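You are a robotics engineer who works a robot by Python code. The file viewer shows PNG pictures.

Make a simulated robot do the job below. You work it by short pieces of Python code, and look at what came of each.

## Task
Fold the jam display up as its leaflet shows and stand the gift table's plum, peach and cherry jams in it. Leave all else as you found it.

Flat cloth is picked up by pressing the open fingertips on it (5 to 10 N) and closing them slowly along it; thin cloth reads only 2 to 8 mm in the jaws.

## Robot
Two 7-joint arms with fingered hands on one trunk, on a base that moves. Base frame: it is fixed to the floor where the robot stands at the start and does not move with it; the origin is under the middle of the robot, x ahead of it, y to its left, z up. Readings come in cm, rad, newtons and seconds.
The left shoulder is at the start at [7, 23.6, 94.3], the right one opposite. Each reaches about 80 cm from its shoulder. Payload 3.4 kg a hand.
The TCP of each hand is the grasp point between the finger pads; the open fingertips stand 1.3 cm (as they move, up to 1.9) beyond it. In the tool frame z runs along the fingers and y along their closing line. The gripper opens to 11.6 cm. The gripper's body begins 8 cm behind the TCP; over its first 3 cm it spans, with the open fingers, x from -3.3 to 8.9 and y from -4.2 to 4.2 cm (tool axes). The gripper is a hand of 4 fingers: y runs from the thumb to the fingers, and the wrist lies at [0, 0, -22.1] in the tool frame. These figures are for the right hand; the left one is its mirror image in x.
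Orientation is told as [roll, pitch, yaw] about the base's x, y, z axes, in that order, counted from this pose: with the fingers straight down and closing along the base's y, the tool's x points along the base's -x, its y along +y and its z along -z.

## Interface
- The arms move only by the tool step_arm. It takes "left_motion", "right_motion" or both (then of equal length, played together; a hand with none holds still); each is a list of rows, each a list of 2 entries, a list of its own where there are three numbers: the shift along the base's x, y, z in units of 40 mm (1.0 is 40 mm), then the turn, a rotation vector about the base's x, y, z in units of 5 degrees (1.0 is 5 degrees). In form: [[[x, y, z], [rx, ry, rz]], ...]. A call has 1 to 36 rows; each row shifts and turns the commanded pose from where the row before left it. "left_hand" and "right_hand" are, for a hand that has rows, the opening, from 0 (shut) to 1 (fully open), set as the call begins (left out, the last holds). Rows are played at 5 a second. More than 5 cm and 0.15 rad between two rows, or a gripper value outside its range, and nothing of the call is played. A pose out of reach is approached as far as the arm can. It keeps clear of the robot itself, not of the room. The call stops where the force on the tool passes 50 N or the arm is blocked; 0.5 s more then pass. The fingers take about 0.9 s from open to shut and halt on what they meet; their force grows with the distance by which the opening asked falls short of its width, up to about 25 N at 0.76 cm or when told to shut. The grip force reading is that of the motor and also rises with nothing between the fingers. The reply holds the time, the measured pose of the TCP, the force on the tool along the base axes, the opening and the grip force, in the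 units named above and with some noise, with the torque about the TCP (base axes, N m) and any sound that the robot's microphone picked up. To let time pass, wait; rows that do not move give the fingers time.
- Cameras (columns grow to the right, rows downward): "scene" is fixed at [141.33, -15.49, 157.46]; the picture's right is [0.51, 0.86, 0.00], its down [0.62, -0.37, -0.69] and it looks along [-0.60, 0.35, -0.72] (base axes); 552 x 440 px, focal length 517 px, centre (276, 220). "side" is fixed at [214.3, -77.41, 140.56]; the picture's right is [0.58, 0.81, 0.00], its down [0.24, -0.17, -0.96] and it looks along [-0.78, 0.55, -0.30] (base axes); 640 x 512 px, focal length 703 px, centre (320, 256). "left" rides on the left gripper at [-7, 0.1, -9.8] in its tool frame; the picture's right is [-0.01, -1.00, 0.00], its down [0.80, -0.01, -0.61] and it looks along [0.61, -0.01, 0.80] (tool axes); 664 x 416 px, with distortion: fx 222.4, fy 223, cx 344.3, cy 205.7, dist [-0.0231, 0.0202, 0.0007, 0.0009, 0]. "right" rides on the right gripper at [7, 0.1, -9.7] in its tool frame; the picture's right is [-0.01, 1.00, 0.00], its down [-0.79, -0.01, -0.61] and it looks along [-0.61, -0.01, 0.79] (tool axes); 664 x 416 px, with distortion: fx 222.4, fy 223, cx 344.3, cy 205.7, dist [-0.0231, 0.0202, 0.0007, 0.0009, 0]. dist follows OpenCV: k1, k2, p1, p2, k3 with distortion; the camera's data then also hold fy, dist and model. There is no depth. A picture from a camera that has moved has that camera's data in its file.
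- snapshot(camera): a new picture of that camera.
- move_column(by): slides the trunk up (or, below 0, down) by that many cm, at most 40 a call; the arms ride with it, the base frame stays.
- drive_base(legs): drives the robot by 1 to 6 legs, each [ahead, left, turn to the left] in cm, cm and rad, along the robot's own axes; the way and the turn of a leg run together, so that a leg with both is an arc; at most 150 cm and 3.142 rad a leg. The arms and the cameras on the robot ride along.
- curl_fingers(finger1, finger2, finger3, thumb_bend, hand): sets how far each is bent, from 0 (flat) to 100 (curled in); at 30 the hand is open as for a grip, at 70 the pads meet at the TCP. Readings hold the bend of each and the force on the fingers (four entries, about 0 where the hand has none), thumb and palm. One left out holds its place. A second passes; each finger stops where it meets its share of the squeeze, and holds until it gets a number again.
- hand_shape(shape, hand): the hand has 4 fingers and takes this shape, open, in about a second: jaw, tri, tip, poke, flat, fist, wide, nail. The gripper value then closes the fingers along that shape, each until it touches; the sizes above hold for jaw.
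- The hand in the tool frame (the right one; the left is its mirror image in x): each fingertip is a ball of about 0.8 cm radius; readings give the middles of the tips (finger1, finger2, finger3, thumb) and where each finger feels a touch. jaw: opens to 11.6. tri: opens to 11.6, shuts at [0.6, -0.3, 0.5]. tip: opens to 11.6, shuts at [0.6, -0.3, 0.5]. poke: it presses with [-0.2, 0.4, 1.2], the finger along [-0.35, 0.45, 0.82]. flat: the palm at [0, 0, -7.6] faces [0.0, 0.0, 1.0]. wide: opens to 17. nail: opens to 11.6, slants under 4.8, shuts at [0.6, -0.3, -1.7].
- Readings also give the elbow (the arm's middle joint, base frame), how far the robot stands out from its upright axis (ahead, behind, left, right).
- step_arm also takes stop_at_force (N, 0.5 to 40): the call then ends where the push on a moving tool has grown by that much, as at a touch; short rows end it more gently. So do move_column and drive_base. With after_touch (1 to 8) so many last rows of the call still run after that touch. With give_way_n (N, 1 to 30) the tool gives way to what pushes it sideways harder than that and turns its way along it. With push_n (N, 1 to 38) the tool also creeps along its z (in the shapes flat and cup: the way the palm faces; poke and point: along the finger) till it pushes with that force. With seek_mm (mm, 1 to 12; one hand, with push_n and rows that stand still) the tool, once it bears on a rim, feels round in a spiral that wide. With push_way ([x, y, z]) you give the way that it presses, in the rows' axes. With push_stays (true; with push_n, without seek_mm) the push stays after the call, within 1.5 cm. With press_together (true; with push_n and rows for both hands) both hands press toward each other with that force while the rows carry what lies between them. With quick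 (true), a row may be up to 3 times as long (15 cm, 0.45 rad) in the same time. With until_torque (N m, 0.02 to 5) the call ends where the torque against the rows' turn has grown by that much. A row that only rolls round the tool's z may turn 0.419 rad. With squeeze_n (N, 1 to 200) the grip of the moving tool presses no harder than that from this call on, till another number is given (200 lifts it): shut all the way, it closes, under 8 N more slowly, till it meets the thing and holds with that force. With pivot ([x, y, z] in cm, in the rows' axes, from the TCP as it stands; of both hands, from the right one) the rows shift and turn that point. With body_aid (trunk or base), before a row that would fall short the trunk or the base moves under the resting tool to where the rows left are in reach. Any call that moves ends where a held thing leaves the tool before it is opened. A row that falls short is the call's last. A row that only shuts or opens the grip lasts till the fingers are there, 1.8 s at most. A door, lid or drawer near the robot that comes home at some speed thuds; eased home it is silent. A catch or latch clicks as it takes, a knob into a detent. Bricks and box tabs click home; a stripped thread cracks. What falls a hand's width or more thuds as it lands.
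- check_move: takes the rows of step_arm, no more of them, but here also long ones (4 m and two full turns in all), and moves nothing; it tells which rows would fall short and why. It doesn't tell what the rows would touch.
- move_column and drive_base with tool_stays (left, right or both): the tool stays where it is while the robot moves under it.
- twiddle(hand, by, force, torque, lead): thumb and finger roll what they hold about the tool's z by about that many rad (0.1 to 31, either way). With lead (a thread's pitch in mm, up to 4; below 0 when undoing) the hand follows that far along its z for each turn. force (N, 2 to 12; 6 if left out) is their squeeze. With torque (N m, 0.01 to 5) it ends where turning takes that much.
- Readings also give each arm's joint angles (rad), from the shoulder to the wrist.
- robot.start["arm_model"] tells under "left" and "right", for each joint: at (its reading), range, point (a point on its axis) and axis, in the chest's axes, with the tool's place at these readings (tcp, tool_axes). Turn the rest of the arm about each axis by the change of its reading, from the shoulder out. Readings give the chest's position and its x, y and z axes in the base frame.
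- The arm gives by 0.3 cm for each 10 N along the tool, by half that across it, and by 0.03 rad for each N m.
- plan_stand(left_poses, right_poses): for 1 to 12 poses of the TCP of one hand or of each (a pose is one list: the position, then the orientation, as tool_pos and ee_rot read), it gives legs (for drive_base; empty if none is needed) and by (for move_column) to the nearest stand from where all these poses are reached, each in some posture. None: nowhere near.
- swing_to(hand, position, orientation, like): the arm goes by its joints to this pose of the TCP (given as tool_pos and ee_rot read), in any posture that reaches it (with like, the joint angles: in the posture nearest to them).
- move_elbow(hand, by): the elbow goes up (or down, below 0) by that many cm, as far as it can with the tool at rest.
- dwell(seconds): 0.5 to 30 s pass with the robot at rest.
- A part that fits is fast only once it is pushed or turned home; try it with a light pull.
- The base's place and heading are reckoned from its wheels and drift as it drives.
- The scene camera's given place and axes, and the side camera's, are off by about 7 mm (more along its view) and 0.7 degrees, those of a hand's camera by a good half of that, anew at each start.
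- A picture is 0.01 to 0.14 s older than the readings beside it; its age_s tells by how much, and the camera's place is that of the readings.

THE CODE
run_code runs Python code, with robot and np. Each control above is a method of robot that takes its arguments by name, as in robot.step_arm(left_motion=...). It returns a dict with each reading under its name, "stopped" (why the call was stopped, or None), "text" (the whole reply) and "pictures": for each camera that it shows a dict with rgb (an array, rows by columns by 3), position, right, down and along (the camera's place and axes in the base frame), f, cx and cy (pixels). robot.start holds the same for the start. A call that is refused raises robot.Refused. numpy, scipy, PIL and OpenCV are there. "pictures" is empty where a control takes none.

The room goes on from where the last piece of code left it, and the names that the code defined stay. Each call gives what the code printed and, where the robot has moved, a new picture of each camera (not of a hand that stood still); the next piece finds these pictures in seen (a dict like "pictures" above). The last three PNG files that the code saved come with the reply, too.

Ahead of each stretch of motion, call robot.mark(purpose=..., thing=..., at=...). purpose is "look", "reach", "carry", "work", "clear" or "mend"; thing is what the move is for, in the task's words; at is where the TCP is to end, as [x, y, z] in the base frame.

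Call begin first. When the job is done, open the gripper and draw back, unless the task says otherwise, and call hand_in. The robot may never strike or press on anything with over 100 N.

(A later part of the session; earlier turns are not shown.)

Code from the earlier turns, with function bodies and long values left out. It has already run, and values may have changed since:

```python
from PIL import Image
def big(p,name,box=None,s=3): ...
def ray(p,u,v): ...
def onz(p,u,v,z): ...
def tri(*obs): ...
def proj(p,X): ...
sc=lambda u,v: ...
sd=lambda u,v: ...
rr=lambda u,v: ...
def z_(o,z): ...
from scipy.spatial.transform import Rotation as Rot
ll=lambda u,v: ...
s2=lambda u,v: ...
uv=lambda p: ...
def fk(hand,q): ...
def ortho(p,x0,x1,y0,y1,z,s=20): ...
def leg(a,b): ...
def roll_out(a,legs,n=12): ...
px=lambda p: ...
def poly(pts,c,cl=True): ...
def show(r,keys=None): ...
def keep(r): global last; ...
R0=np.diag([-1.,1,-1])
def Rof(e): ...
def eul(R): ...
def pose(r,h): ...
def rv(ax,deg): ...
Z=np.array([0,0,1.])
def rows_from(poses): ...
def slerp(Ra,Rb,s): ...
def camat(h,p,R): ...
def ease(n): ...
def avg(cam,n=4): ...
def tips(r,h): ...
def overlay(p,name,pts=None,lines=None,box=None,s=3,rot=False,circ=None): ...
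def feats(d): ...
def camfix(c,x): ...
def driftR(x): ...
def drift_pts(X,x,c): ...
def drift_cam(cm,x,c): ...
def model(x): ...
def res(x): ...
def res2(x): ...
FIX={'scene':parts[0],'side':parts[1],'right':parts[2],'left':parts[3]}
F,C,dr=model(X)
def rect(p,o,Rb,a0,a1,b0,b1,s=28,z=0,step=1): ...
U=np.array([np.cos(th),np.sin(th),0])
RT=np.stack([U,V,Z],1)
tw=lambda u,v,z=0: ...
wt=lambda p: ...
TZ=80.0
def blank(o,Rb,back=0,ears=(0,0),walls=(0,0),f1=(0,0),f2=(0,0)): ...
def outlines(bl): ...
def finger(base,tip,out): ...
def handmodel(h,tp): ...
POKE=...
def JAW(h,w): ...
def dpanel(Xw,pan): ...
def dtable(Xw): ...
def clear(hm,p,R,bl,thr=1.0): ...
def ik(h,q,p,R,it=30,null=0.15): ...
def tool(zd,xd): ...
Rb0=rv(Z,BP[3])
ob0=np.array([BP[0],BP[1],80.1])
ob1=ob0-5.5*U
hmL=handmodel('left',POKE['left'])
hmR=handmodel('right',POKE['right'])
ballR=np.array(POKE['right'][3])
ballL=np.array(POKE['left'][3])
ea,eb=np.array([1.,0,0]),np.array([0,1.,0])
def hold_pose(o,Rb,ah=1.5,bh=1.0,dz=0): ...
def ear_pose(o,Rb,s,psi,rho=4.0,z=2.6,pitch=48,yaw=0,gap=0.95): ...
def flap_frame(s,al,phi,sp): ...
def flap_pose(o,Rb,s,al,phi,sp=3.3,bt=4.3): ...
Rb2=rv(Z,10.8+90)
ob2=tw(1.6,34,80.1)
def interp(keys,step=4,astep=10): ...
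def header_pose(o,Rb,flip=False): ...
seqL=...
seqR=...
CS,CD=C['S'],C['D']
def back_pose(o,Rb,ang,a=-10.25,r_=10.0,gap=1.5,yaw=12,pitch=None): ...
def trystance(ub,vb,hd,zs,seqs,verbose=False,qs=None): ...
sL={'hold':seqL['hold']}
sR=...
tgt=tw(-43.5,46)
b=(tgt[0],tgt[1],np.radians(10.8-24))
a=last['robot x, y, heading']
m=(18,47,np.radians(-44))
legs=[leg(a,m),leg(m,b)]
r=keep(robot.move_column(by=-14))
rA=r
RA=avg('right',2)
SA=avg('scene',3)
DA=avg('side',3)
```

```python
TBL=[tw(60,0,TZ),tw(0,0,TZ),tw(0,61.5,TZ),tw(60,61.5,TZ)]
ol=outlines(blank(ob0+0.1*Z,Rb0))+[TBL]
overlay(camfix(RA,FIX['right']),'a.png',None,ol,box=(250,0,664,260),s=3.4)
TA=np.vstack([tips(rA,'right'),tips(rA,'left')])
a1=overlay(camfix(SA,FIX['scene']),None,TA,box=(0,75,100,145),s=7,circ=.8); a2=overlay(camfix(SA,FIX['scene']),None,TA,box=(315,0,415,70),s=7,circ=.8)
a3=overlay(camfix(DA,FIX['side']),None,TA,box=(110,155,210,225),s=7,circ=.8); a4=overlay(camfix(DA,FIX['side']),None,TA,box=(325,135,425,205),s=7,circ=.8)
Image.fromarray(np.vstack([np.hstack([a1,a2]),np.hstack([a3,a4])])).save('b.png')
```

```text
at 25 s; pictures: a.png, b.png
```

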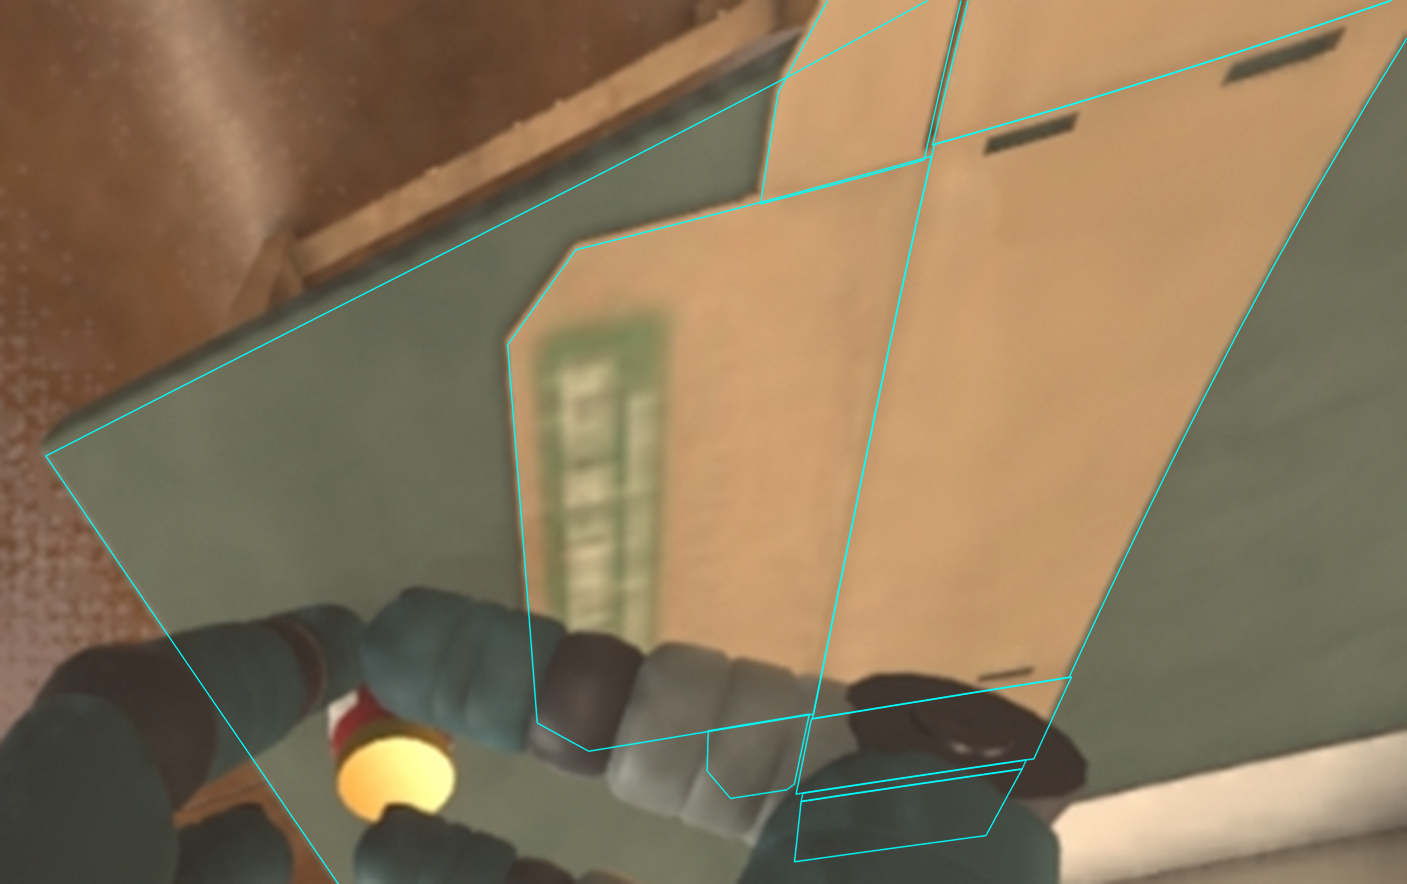

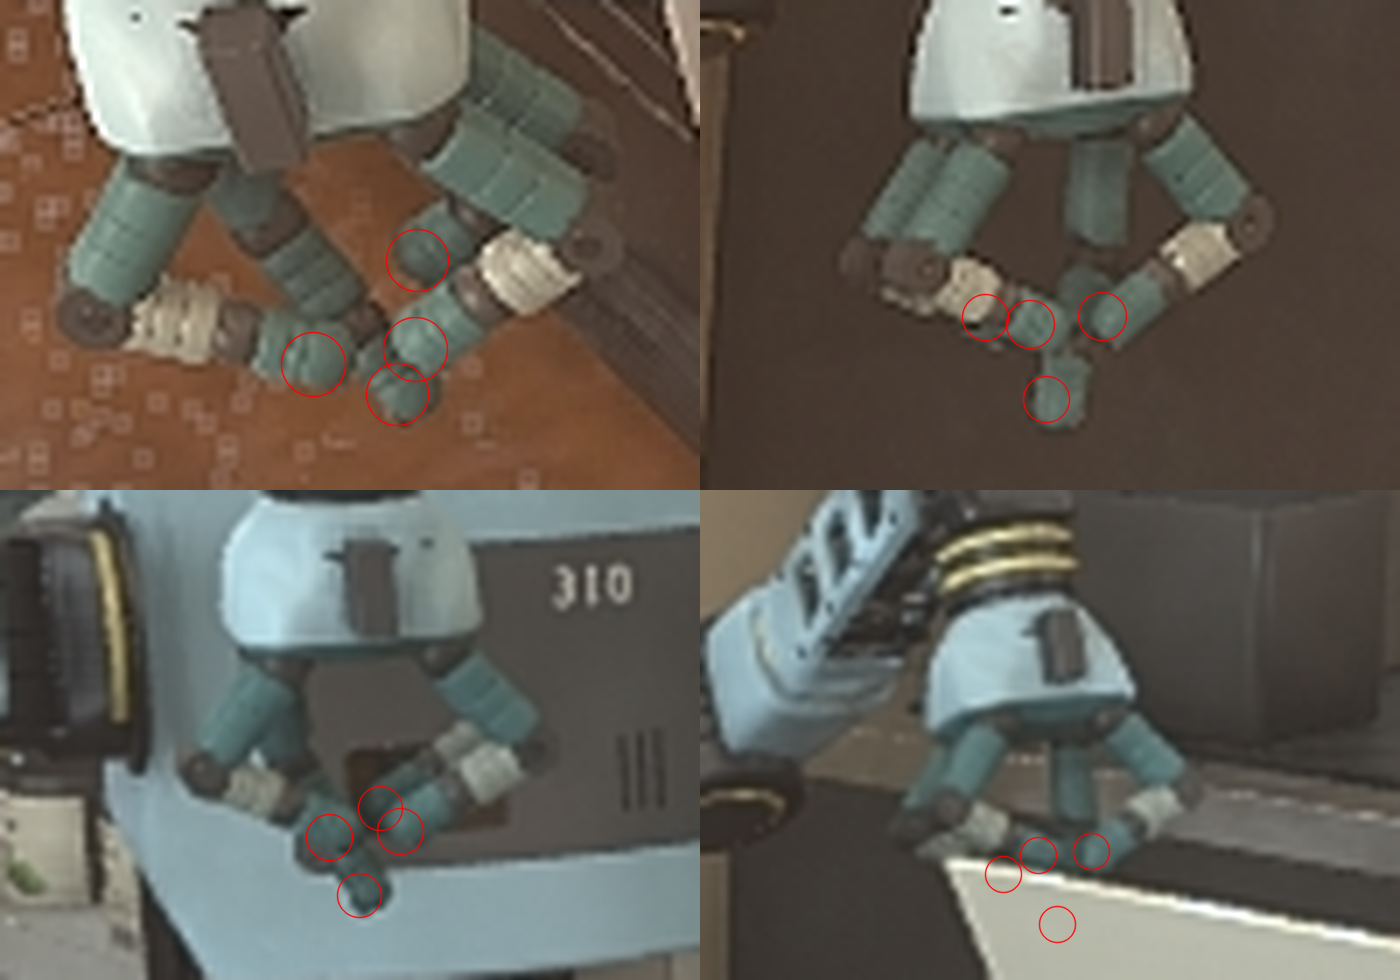

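```python
def bez(pts,s):
    pts=[np.array(p,float) for p in pts]
    while len(pts)>1: pts=[a+(b-a)*s for a,b in zip(pts[:-1],pts[1:])]
    return pts[0]
def path(start,end,n,via=(),rs=lambda s:s):
    return [(bez([start[0],*via,end[0]],s),slerp(start[1],end[1],rs(s))) for s in ease(n)]
def lim(rows): return round(max(np.linalg.norm(x[0]) for x in rows)*4,2),round(max(np.linalg.norm(x[1]) for x in rows)*5,2)
def chk(**k):
    c=robot.check_move(**k); print(c['text'])
def minclear(hm,ps,bl,thr=1.5):
    out={}
    for i,(p,R) in enumerate(ps):
        for k,v in clear(hm,p,R,bl,thr).items():
            if k not in out or v<out[k][0]: out[k]=(v,i)
    return out
ob1=ob0-5.0*U
HL=hold_pose(ob0,Rb0,ah=1.0,bh=0.8,dz=1.8)
pL=path(pose(last,'left'),HL,20,[HL[0]+np.array([-4,10,10])])
def bp(o,Rb,ang,**k): return back_pose(o,Rb,ang,yaw=np.interp(ang,[0,90],[12,0]),gap=np.interp(ang,[-5,0,60,90],[2.6,2.1,1.35,1.0]),**k)
PR=bp(ob1,Rb0,0,a=-15.5); PR=(PR[0]-0.6*Z,PR[1])
pR=path(pose(last,'right'),PR,20,[np.array([46,-6,96])])
print(HL[0],PR[0],lim(rows_from(pL)),lim(rows_from(pR)))
print(minclear(hmL,pL,blank(ob0,Rb0)),minclear(hmR,pR,blank(ob0,Rb0)),clear(hmR,*PR,blank(ob1,Rb0),2.5))
chk(left_motion=rows_from(pL),right_motion=rows_from(pR))
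ext=[pR[i] for i in (0,4,8,12,16,20)]+[bp(ob1,Rb0,t) for t in (0,15,30,45,60,80,100,120,90)]+[ear_pose(ob1,Rb0,-1,t,yaw=max(0,t-40)/5) for t in (0,45,90,125)]+[header_pose(ob1,Rb0),header_pose(ob2,Rb2)]
chk(right_motion=rows_from(ext))
```

```text
[67.79 15.2  83.39] [45.47 -2.2  77.33] (np.float64(3.23), np.float64(5.16)) (np.float64(1.79), np.float64(8.43))
{} {} {}
right hand would fall short: row 13, 14, 15, 16, 17, 18, 20 (row 13: joint 4 at its end (1 is at the shoulder); short by 1.7 cm and 0.14 rad; another posture of the arm reaches the last pose; with body_aid the robot looks for a place from which the rows are in reach)
left fingertips at the last pose, as now bent (base frame): [[66.8, 18.0, 84.4], [66.8, 14.7, 86.4], [69.3, 14.4, 86.0], [67.6, 14.9, 82.9]]
right fingertips at the last pose, as now bent (base frame): [[43.6, -4.5, 76.3], [42.9, -0.7, 76.3], [42.9, -0.7, 78.7], [45.9, -2.2, 77.5]]
right hand would fall short: row 4, 5, 6, 19, 20 (row 4: joint 4 at its end (1 is at the shoulder); short by 6.9 cm and 0.524 rad; another posture of the arm reaches the last pose; with body_aid the robot looks for a place from which the rows are in reach)
right fingertips at the last pose, as now bent (base frame): [[57.0, 9.5, 93.8], [56.3, 13.2, 93.8], [58.7, 13.7, 93.8], [57.9, 11.5, 91.1]]
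at 25 s; pictures: scene, side
```

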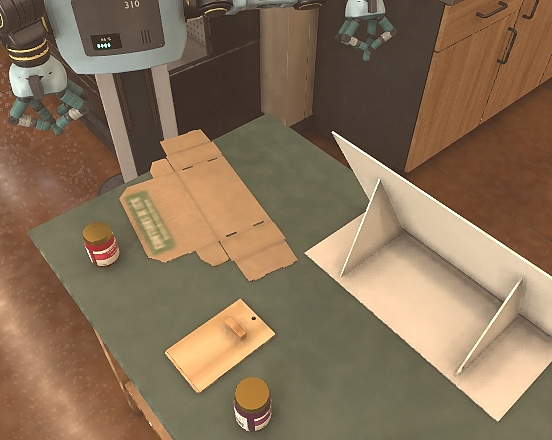

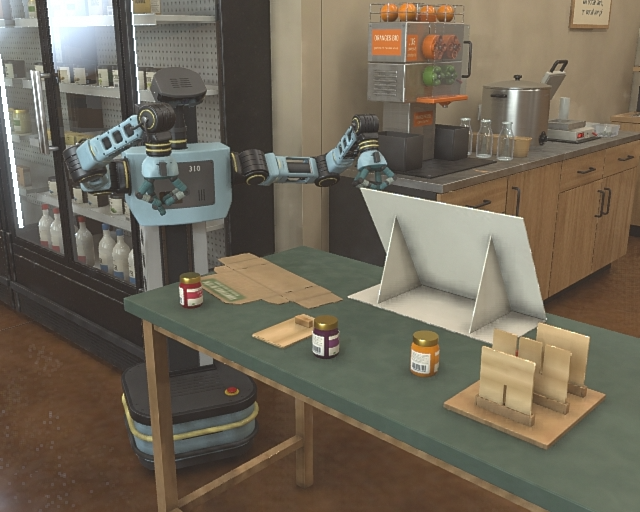

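```python
PR=bp(ob0,Rb0,0,a=-16.0); PR=(PR[0]-0.6*Z,PR[1])
pR=path(pose(last,'right'),PR,20,[np.array([51,-5,92])],rs=lambda s:s**1.15)
print(PR[0],wt(PR[0]),lim(rows_from(pR)))
print(minclear(hmR,pR,blank(ob0,Rb0),2))
chk(right_motion=rows_from(pR))
ext=[pR[i] for i in (0,4,8,12,16,20)]+[bp(ob0,Rb0,t) for t in (0,15,30,45,60,80,100,120,90)]+[ear_pose(ob0,Rb0,-1,t,yaw=max(0,t-40)/5) for t in (0,45,90,125)]
chk(right_motion=rows_from(ext))
```

```text
[49.89 -1.26 77.33] [-3.02 22.9  77.33] (np.float64(1.63), np.float64(8.86))
{'th:table': (1.54, 17)}
every row is in reach
right fingertips at the last pose, as now bent (base frame): [[48.0, -3.5, 76.2], [47.3, 0.2, 76.2], [47.3, 0.2, 78.6], [50.3, -1.3, 77.4]]
every row is in reach
right fingertips at the last pose, as now bent (base frame): [[53.4, 11.6, 84.0], [54.6, 15.2, 84.0], [56.3, 14.7, 85.6], [56.6, 12.5, 82.8]]
at 25 s; pictures: scene, side
```

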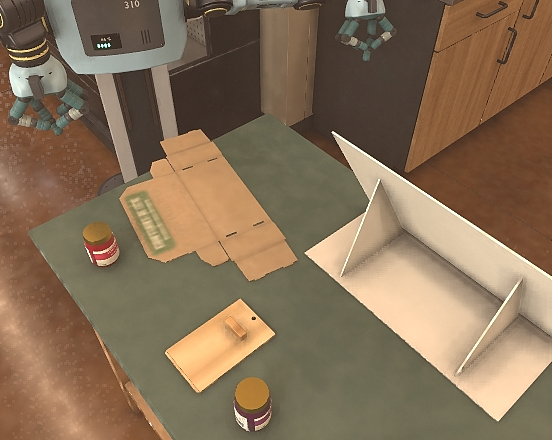

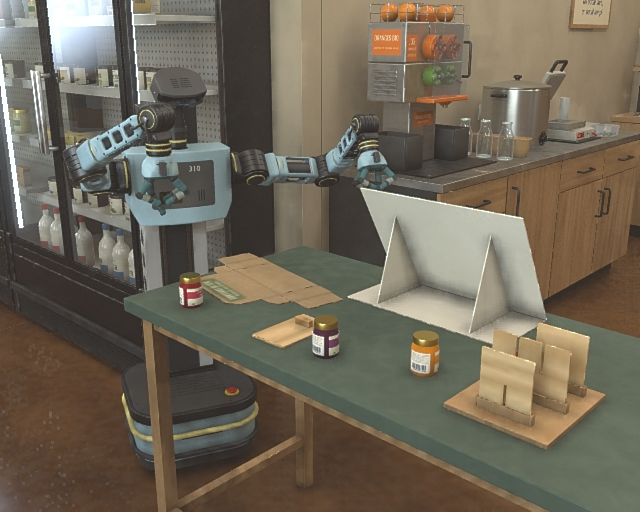

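```python
PR=bp(ob0,Rb0,0,a=-16.3); PR=(PR[0]-0.6*Z,PR[1])
pR=path(pose(last,'right'),PR,22,[np.array([50,-5,93])],rs=lambda s:s**1.15)
pL=path(pose(last,'left'),HL,22,[HL[0]+np.array([-4,10,10])])
print(lim(rows_from(pR)))
robot.mark(purpose='reach',thing='jam display',at=HL[0].tolist())
r=keep(robot.step_arm(left_motion=rows_from(pL),right_motion=rows_from(pR))); show(r)
def view(r,bl,cams=('left','right'),extra=[],s=2,names='abc'):
    for cn,nm in zip(cams,names):
        p=r['pictures'][cn] if isinstance(r,dict) and cn in r.get('pictures',{}) else robot.snapshot(camera=cn)['pictures'][cn]
        box={'scene':(40,40,330,300),'side':(120,150,400,350)}.get(cn); sc_={'scene':4.2,'side':5}.get(cn,s)
        overlay(camfix(p,FIX[cn]),nm+'.png',None,(outlines(bl) if bl else [])+[TBL]+extra,box=box,s=sc_)
view(r,blank(ob0+.1*Z,Rb0))
```

```text
(np.float64(1.51), np.float64(8.05))
t 30.3 stopped None
left [67.79 14.98 83.36] rot [10.2 31.  89.3] F [0.0, -0.8, 0.5] w 0.0 ff 0.0 poke q [ 1.7   0.55 -1.77  0.94 -0.85  1.4   0.49] elb [ 45.17  41.54 102.95]
right [49.54 -1.29 77.5 ] rot [-89.8   0.2 101.1] F [-0.8, 0.4, 0.8] w 0.0 ff 0.1 poke q [ 1.61  0.51 -2.52  2.23 -0.69 -1.54 -0.86] elb [ 28.77 -27.25  98.76]
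base [5.93, 14.86, -0.234] chest [6.23, 14.52, 100.17]
  | left joints allow a turn about the tool's z of: [3.491, -2.618]
  | right joints allow a turn about the tool's z of: [4.363, -2.094]
at 30 s; pictures: scene, right, left, side, a.png, b.png
```

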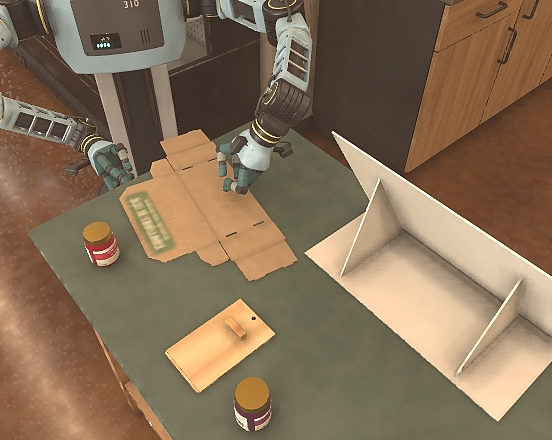

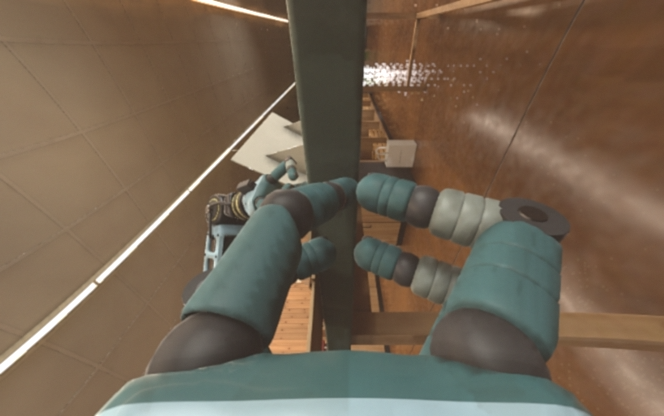

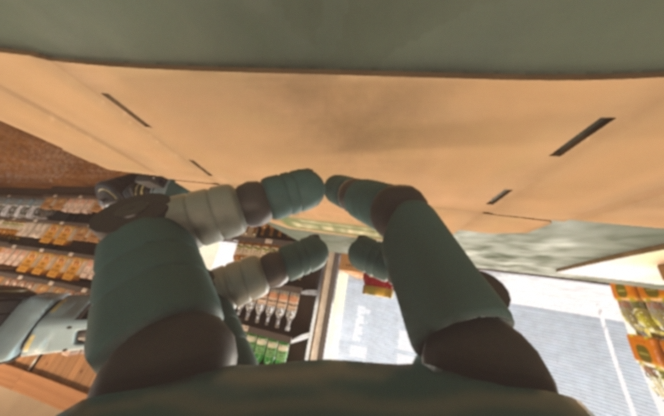

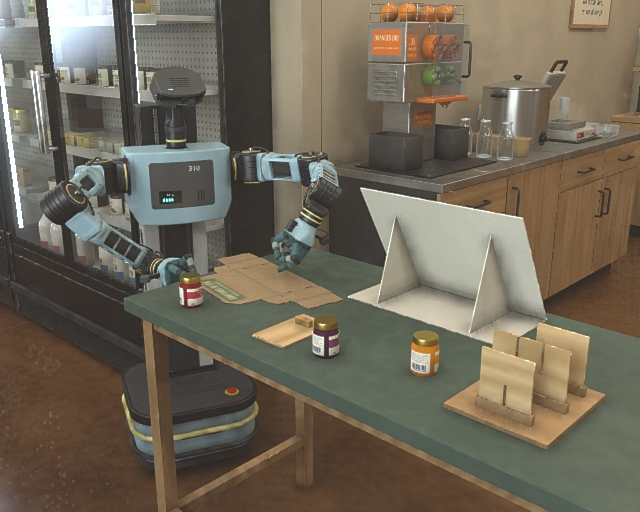

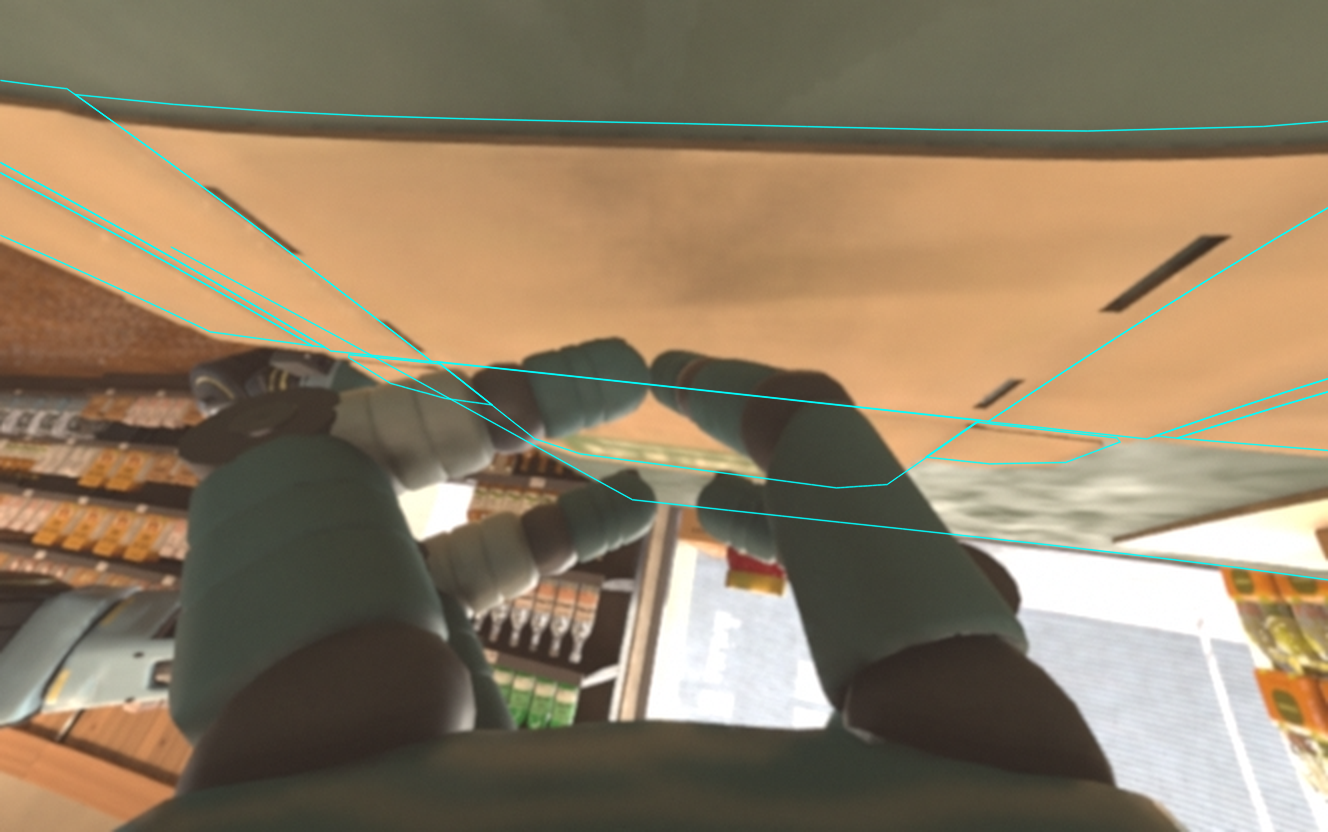

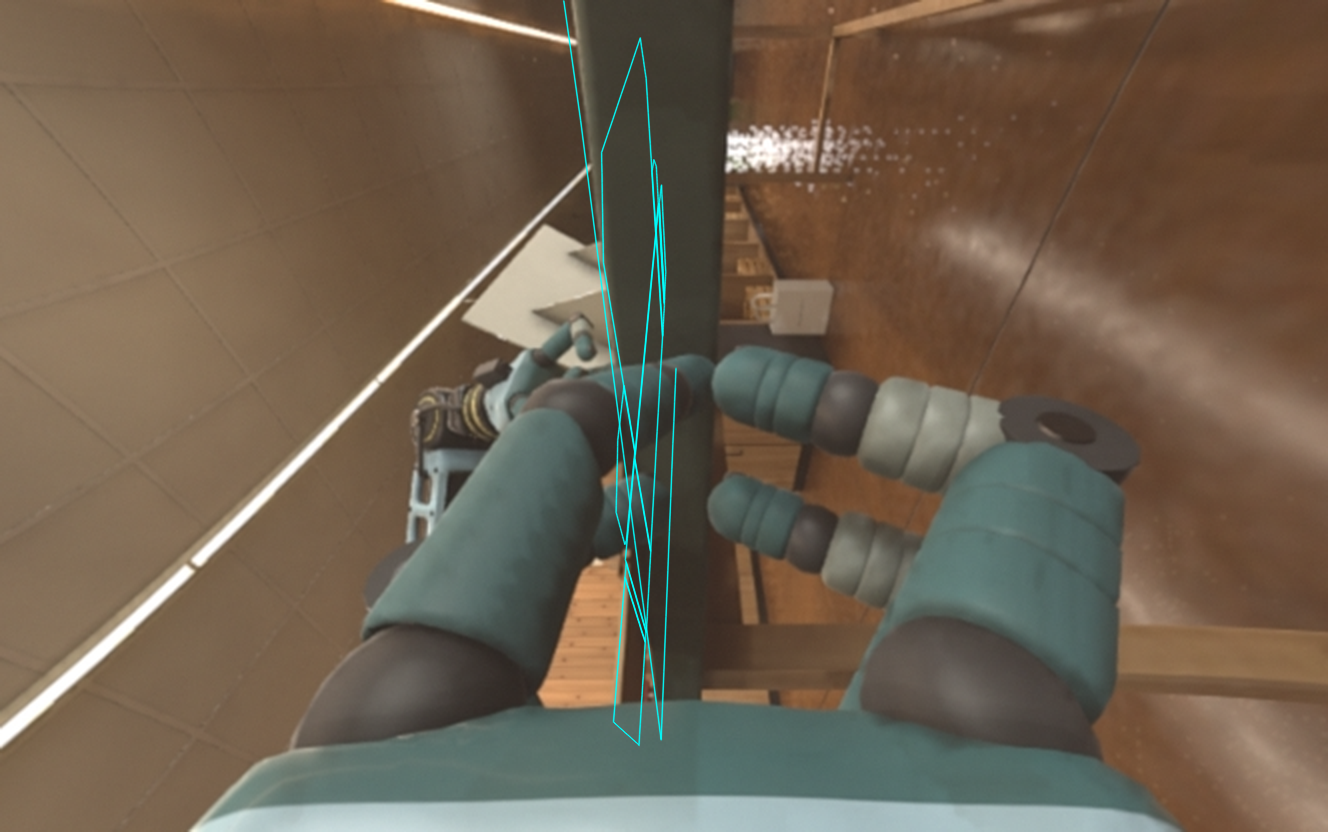

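```python
robot.mark(purpose='work',thing='jam display',at=[67.8,15.0,81.2])
rows=[[[0,0,-0.1],[0,0,0]]]*3+[[[0,0,-0.04],[0,0,0]]]*12
r=keep(robot.step_arm(left_motion=rows,stop_at_force=4)); show(r); print(tips(r,'left'),r['left_fingertips'],r['left_finger forces'])
```

```text
t 32.5 stopped stopped in row 9 (left hand): the force on the tool changed by as much as was asked; the commanded pose now lies on the row's line, as far along as the tool got
left [67.84 15.15 81.88] rot [10.2 31.  89.3] F [0.5, 0.7, 0.4] w 0.0 ff 0.1 poke q [ 1.67  0.54 -1.77  0.93 -0.86  1.37  0.47] elb [ 45.09  41.36 102.26]
right [49.51 -1.31 77.52] rot [-89.8   0.2 101.1] F [-0.1, 1.0, -0.1] w 0.0 ff 0.0 poke q [ 1.61  0.51 -2.52  2.23 -0.69 -1.54 -0.86] elb [ 28.85 -27.2   98.84]
base [5.94, 14.86, -0.234] chest [6.23, 14.53, 100.16]
  | left joints allow a turn about the tool's z of: [3.491, -2.793]
  | stopped in row 9 (left hand): the force on the tool changed by as much as was asked; the commanded pose now lies on the row's line, as far along as the tool got
[[67.07 18.02 82.85]
 [66.94 14.72 84.85]
 [69.42 14.4  84.41]
 [67.57 14.99 81.32]] [[-1.95, 1.2, -2.12], [1.91, 1.29, -2.12], [1.93, -1.25, -2.05], [-0.15, 0.16, 0.6]] [0.0, 0.1, 0.0, 0.0, 0.4, 0.0]
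at 33 s; pictures: scene, left, side
```

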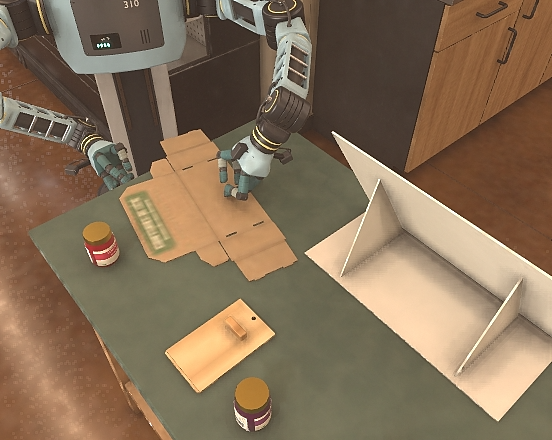

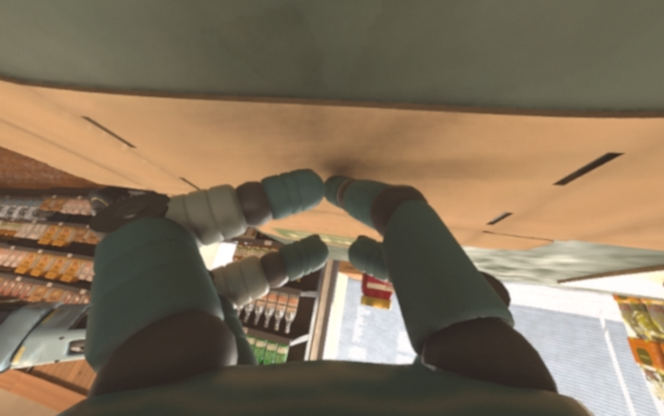

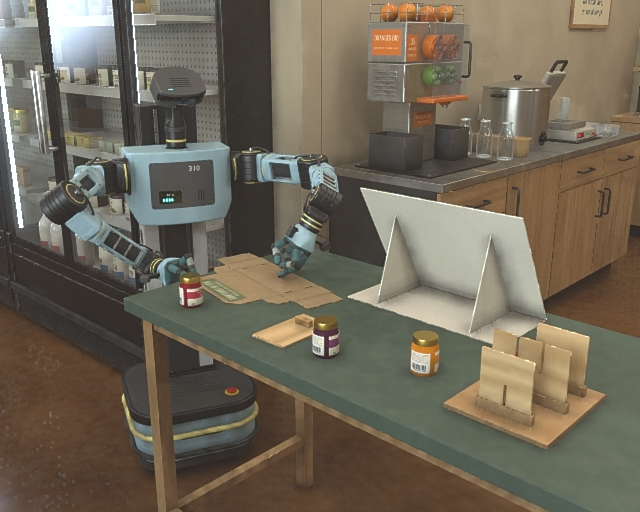

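```python
ZR=[[0,0,0],[0,0,0]]
r=keep(robot.step_arm(left_motion=[ZR]*4,push_n=8,push_way=[0,0,-1],push_stays=True)); show(r); print(tips(r,'left'),r['left_fingertips'],r['left_finger forces'])
```

```text
t 33.5 stopped None
left [67.86 15.13 81.83] rot [10.  31.3 89.1] F [2.3, 0.2, 9.2] w 0.0 ff 0.1 poke q [ 1.67  0.54 -1.77  0.93 -0.86  1.37  0.47] elb [ 45.26  41.17 101.97]
right [49.45 -1.26 77.62] rot [-89.8   0.2 101.1] F [-0.5, -0.2, 0.2] w 0.0 ff 0.1 poke q [ 1.61  0.51 -2.52  2.23 -0.69 -1.54 -0.86] elb [ 28.85 -27.2   98.84]
base [5.94, 14.86, -0.234] chest [6.28, 14.45, 100.27]
  | left joints allow a turn about the tool's z of: [3.491, -2.793]
[[67.09 18.   82.78]
 [66.95 14.71 84.8 ]
 [69.44 14.39 84.37]
 [67.6  14.97 81.27]] [[-1.95, 1.2, -2.12], [1.91, 1.29, -2.12], [1.93, -1.25, -2.05], [-0.15, 0.16, 0.6]] [0.0, 0.0, 0.1, 0.0, 9.1, 0.0]
at 34 s; pictures: scene, side
```

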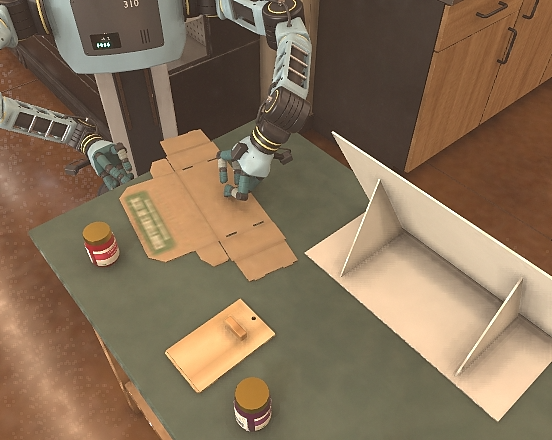

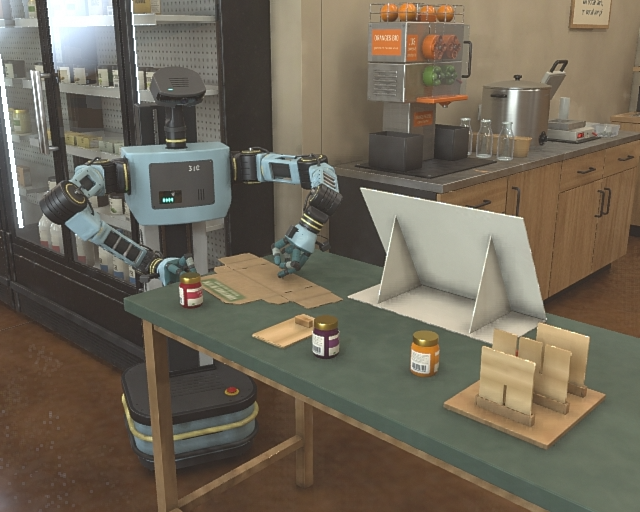

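```python
robot.mark(purpose='work',thing='jam display',at=(pose(last,'left')[0]-5*U).tolist())
r=keep(robot.drive_base(legs=[[-4.6,-2.05,0]])); show(r); print(tips(r,'left')[3])
view(r,blank(ob0-5*U+.1*Z,Rb0),cams=('scene','right'))
```

```text
t 35.4 stopped None
left [63.17 14.22 81.68] rot [10.2 31.1 89.3] F [-2.7, -1.0, 7.4] w 0.0 ff 0.1 poke q [ 1.67  0.54 -1.77  0.92 -0.85  1.37  0.47] elb [ 40.5   40.2  101.89]
right [44.59 -2.2  77.59] rot [-89.8   0.2 101.1] F [0.0, 1.0, -0.2] w 0.0 ff 0.0 poke q [ 1.61  0.51 -2.52  2.23 -0.69 -1.54 -0.86] elb [ 23.98 -28.32  98.98]
base [1.28, 13.66, -0.234] chest [1.46, 13.64, 100.22]
[62.8  14.   81.24]
at 35 s; pictures: scene, right, left, side, a.png, b.png
```

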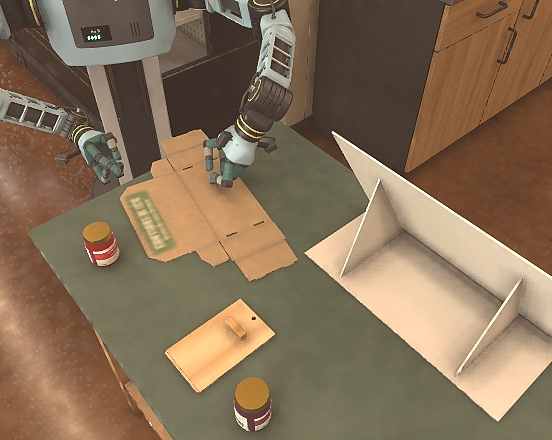

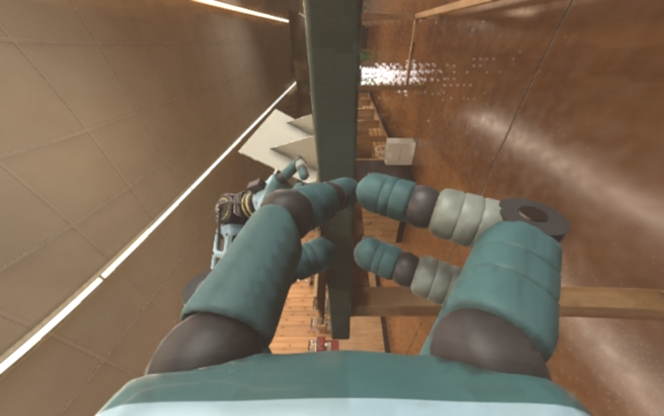

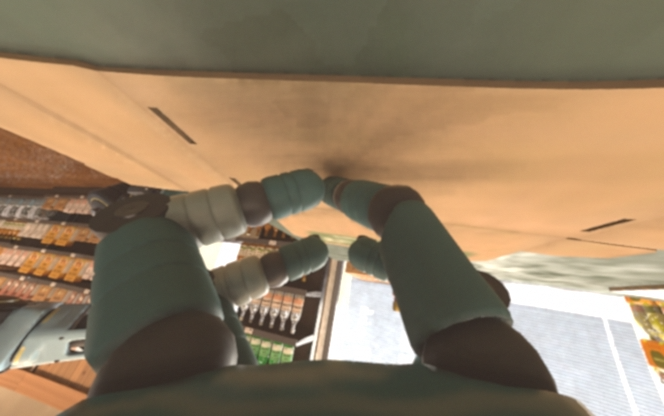

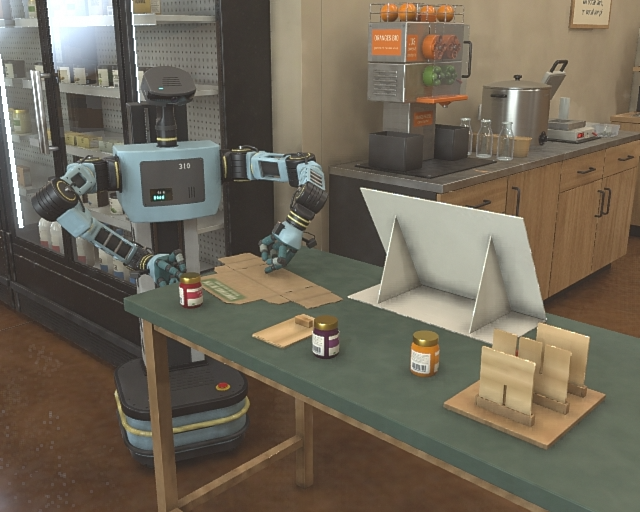

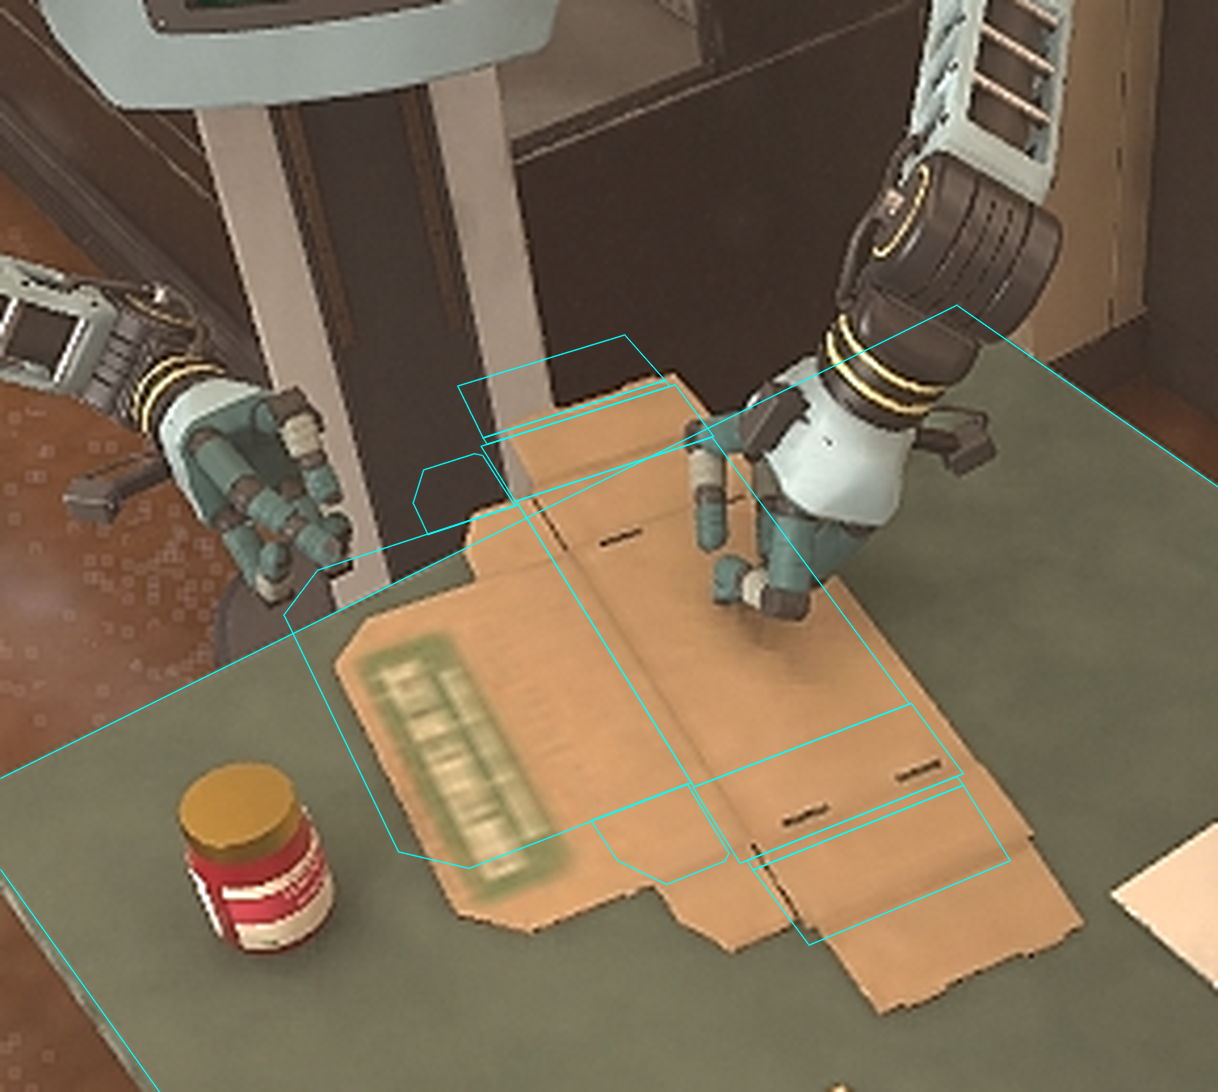

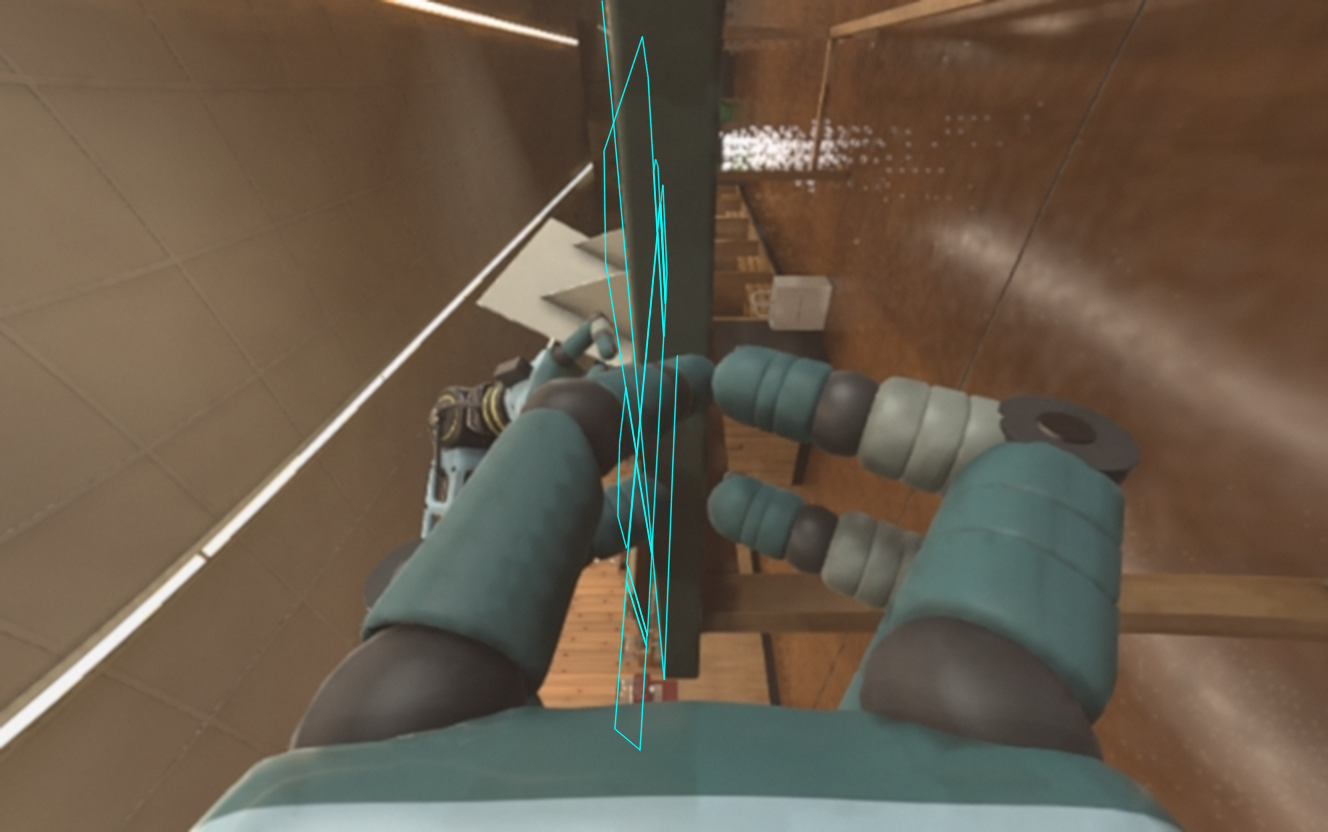

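```python
def hold2(o,Rb,ah=1.0,bh=1.5,dz=0,lean=36):
    R=Rb@rv(ea,-lean)@rv(Z,90)@R0; return o+Rb@np.array([ah,bh,0.9+dz])-R@np.array([-1.9,0,.5]),R
hmLJ=handmodel('left',JAW('left',11.6))
for ang in (115,125,130): print(ang,clear(hmLJ,*hold2(ob0,Rb0),blank(ob0,Rb0,ang),1.0))
H2=hold2(ob0,Rb0,dz=1.6)
pL=path(pose(last,'left'),H2,5,[pose(last,'left')[0]+2.5*Z]); print(H2[0],pose(last,'left')[0],lim(rows_from(pL)))
chk(left_motion=rows_from(pL+[hold2(ob0,Rb0)]))
```

```text
115 {'f1:base': 0.0, 'f1:table': 0.2, 'th:base': 0.0, 'th:table': 0.2}
125 {'f1:base': 0.0, 'f1:table': 0.2, 'f2:back': 0.45, 'f3:back': 0.45, 'th:base': 0.0, 'th:table': 0.2, 'palm:back': 0.39}
130 {'f1:base': 0.0, 'f1:table': 0.2, 'f2:back': -0.62, 'f3:back': -0.62, 'th:base': 0.0, 'th:table': 0.2, 'palm:back': -0.45}
[67.75 14.46 84.12] [63.17 14.22 81.68] (np.float64(1.54), np.float64(2.78))
every row is in reach
left fingertips at the last pose, as now bent (base frame): [[66.4, 17.2, 83.1], [66.3, 14.2, 85.3], [68.9, 14.1, 85.3], [67.3, 14.2, 82.1]]
at 35 s; pictures: scene, side
```

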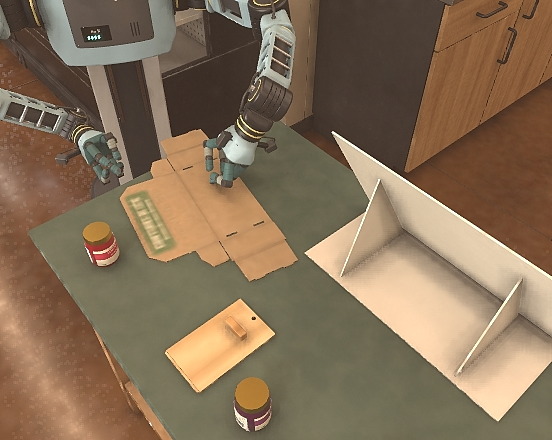

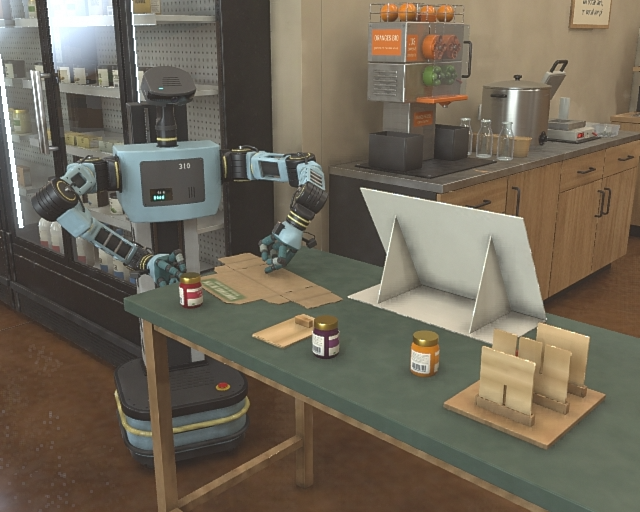

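```python
H2=hold2(ob0,Rb0,dz=1.8,lean=40,bh=1.6,ah=0.5)
pL=path(pose(last,'left'),H2,5,[pose(last,'left')[0]+2.5*Z])
robot.mark(purpose='mend',thing='jam display',at=(H2[0]-1.8*Z).tolist())
r=keep(robot.step_arm(left_motion=rows_from(pL)))
r=keep(robot.hand_shape(shape='jaw',hand='left')); show(r); print(tips(r,'left'))
r=keep(robot.step_arm(left_motion=[[[0,0,-0.1],[0,0,0]]]*3+[[[0,0,-0.04],[0,0,0]]]*10,stop_at_force=3)); show(r); print(tips(r,'left'),r['left_finger forces'])
```

```text
t 38.0 stopped None
left [67.19 14.7  84.3 ] rot [ 0.2 40.  89.4] F [0.5, -0.2, 0.4] w 11.3 ff 0.1 jaw q [ 1.66  0.63 -1.7   0.95 -0.84  1.21  0.42] elb [ 39.82  42.82 101.83]
right [44.77 -2.19 77.48] rot [-89.8   0.2 101.1] F [0.2, -0.4, -1.1] w 0.0 ff 0.0 poke q [ 1.61  0.51 -2.52  2.23 -0.69 -1.54 -0.86] elb [ 24.04 -28.42  98.59]
base [1.28, 13.66, -0.234] chest [1.65, 13.64, 100.26]
[[61.02 15.91 82.71]
 [60.95 12.98 85.2 ]
 [73.32 12.84 85.19]
 [73.49 15.56 82.83]]
t 40.4 stopped stopped in row 10 (left hand): the force on the tool changed by as much as was asked; the commanded pose now lies on the row's line, as far along as the tool got
left [67.04 14.64 82.64] rot [ 0.2 40.  89.4] F [-0.3, -0.8, 1.3] w 11.49 ff 0.0 jaw q [ 1.62  0.62 -1.7   0.96 -0.85  1.19  0.41] elb [ 40.    42.46 100.92]
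right [44.77 -2.19 77.48] rot [-89.8   0.2 101.1] F [-0.7, -0.1, -0.2] w 0.0 ff 0.0 poke q [ 1.61  0.51 -2.52  2.23 -0.69 -1.54 -0.86] elb [ 24.04 -28.42  98.59]
base [1.28, 13.66, -0.234] chest [1.64, 13.64, 100.25]
  | left joints allow a turn about the tool's z of: [3.491, -2.967]
  | stopped in row 10 (left hand): the force on the tool changed by as much as was asked; the commanded pose now lies on the row's line, as far along as the tool got
[[60.42 15.91 81.06]
 [60.41 12.9  83.55]
 [73.61 12.82 83.44]
 [73.61 15.74 81.14]] [0.2, 0.1, 0.0, 0.0, 0.3, 0.0]
at 40 s; pictures: scene, left, side
```

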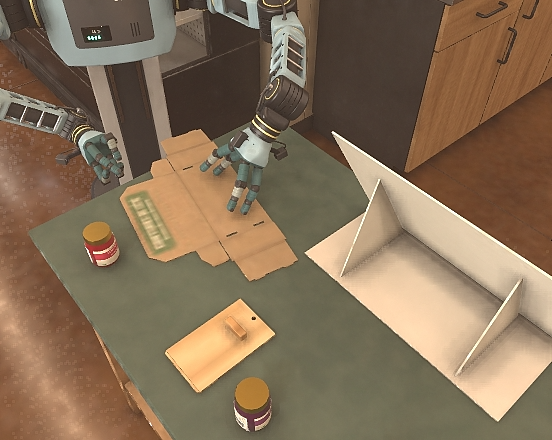

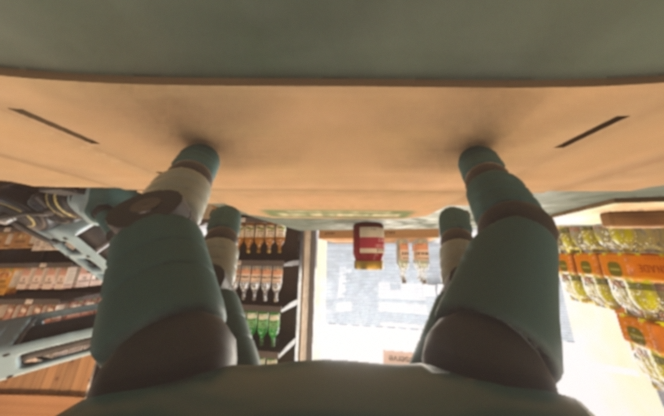

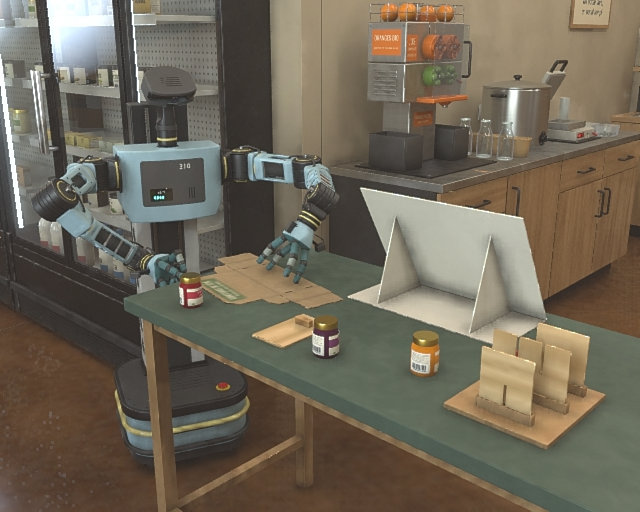

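```python
robot.mark(purpose='work',thing='jam display',at=(pose(last,'left')[0]-5*U).tolist())
d=np.diff(ease(7))
rows=[ZR]*2+[[(-5.0*U*k/4).tolist(),[0,0,0]] for k in d]
r=keep(robot.step_arm(left_motion=rows,push_n=8,push_way=[0,0,-1],push_stays=True)); show(r); print(tips(r,'left'),r['left_finger forces'])
view(r,blank(ob0-5*U+.1*Z,Rb0),cams=('scene','right'))
```

```text
t 42.7 stopped None
left [62.44 13.68 82.5 ] rot [ 0.1 40.  89.4] F [2.2, 0.5, 9.7] w 11.61 ff 0.0 jaw q [ 1.66  0.78 -1.72  1.31 -0.92  1.06  0.57] elb [ 38.42  46.55 101.55]
right [44.75 -2.19 77.49] rot [-89.8   0.2 101.1] F [-0.4, 0.0, -0.8] w 0.0 ff 0.0 poke q [ 1.61  0.51 -2.52  2.23 -0.69 -1.54 -0.86] elb [ 24.04 -28.42  98.59]
base [1.28, 13.66, -0.234] chest [1.46, 13.68, 100.26]
  | left joints allow a turn about the tool's z of: [3.665, -2.793]
[[55.82 14.95 80.91]
 [55.81 11.93 83.4 ]
 [69.01 11.86 83.31]
 [69.2  14.81 80.89]] [4.8, 0.0, 0.1, 0.1, 4.4, 0.1]
at 43 s; pictures: scene, left, side, a.png, b.png
```

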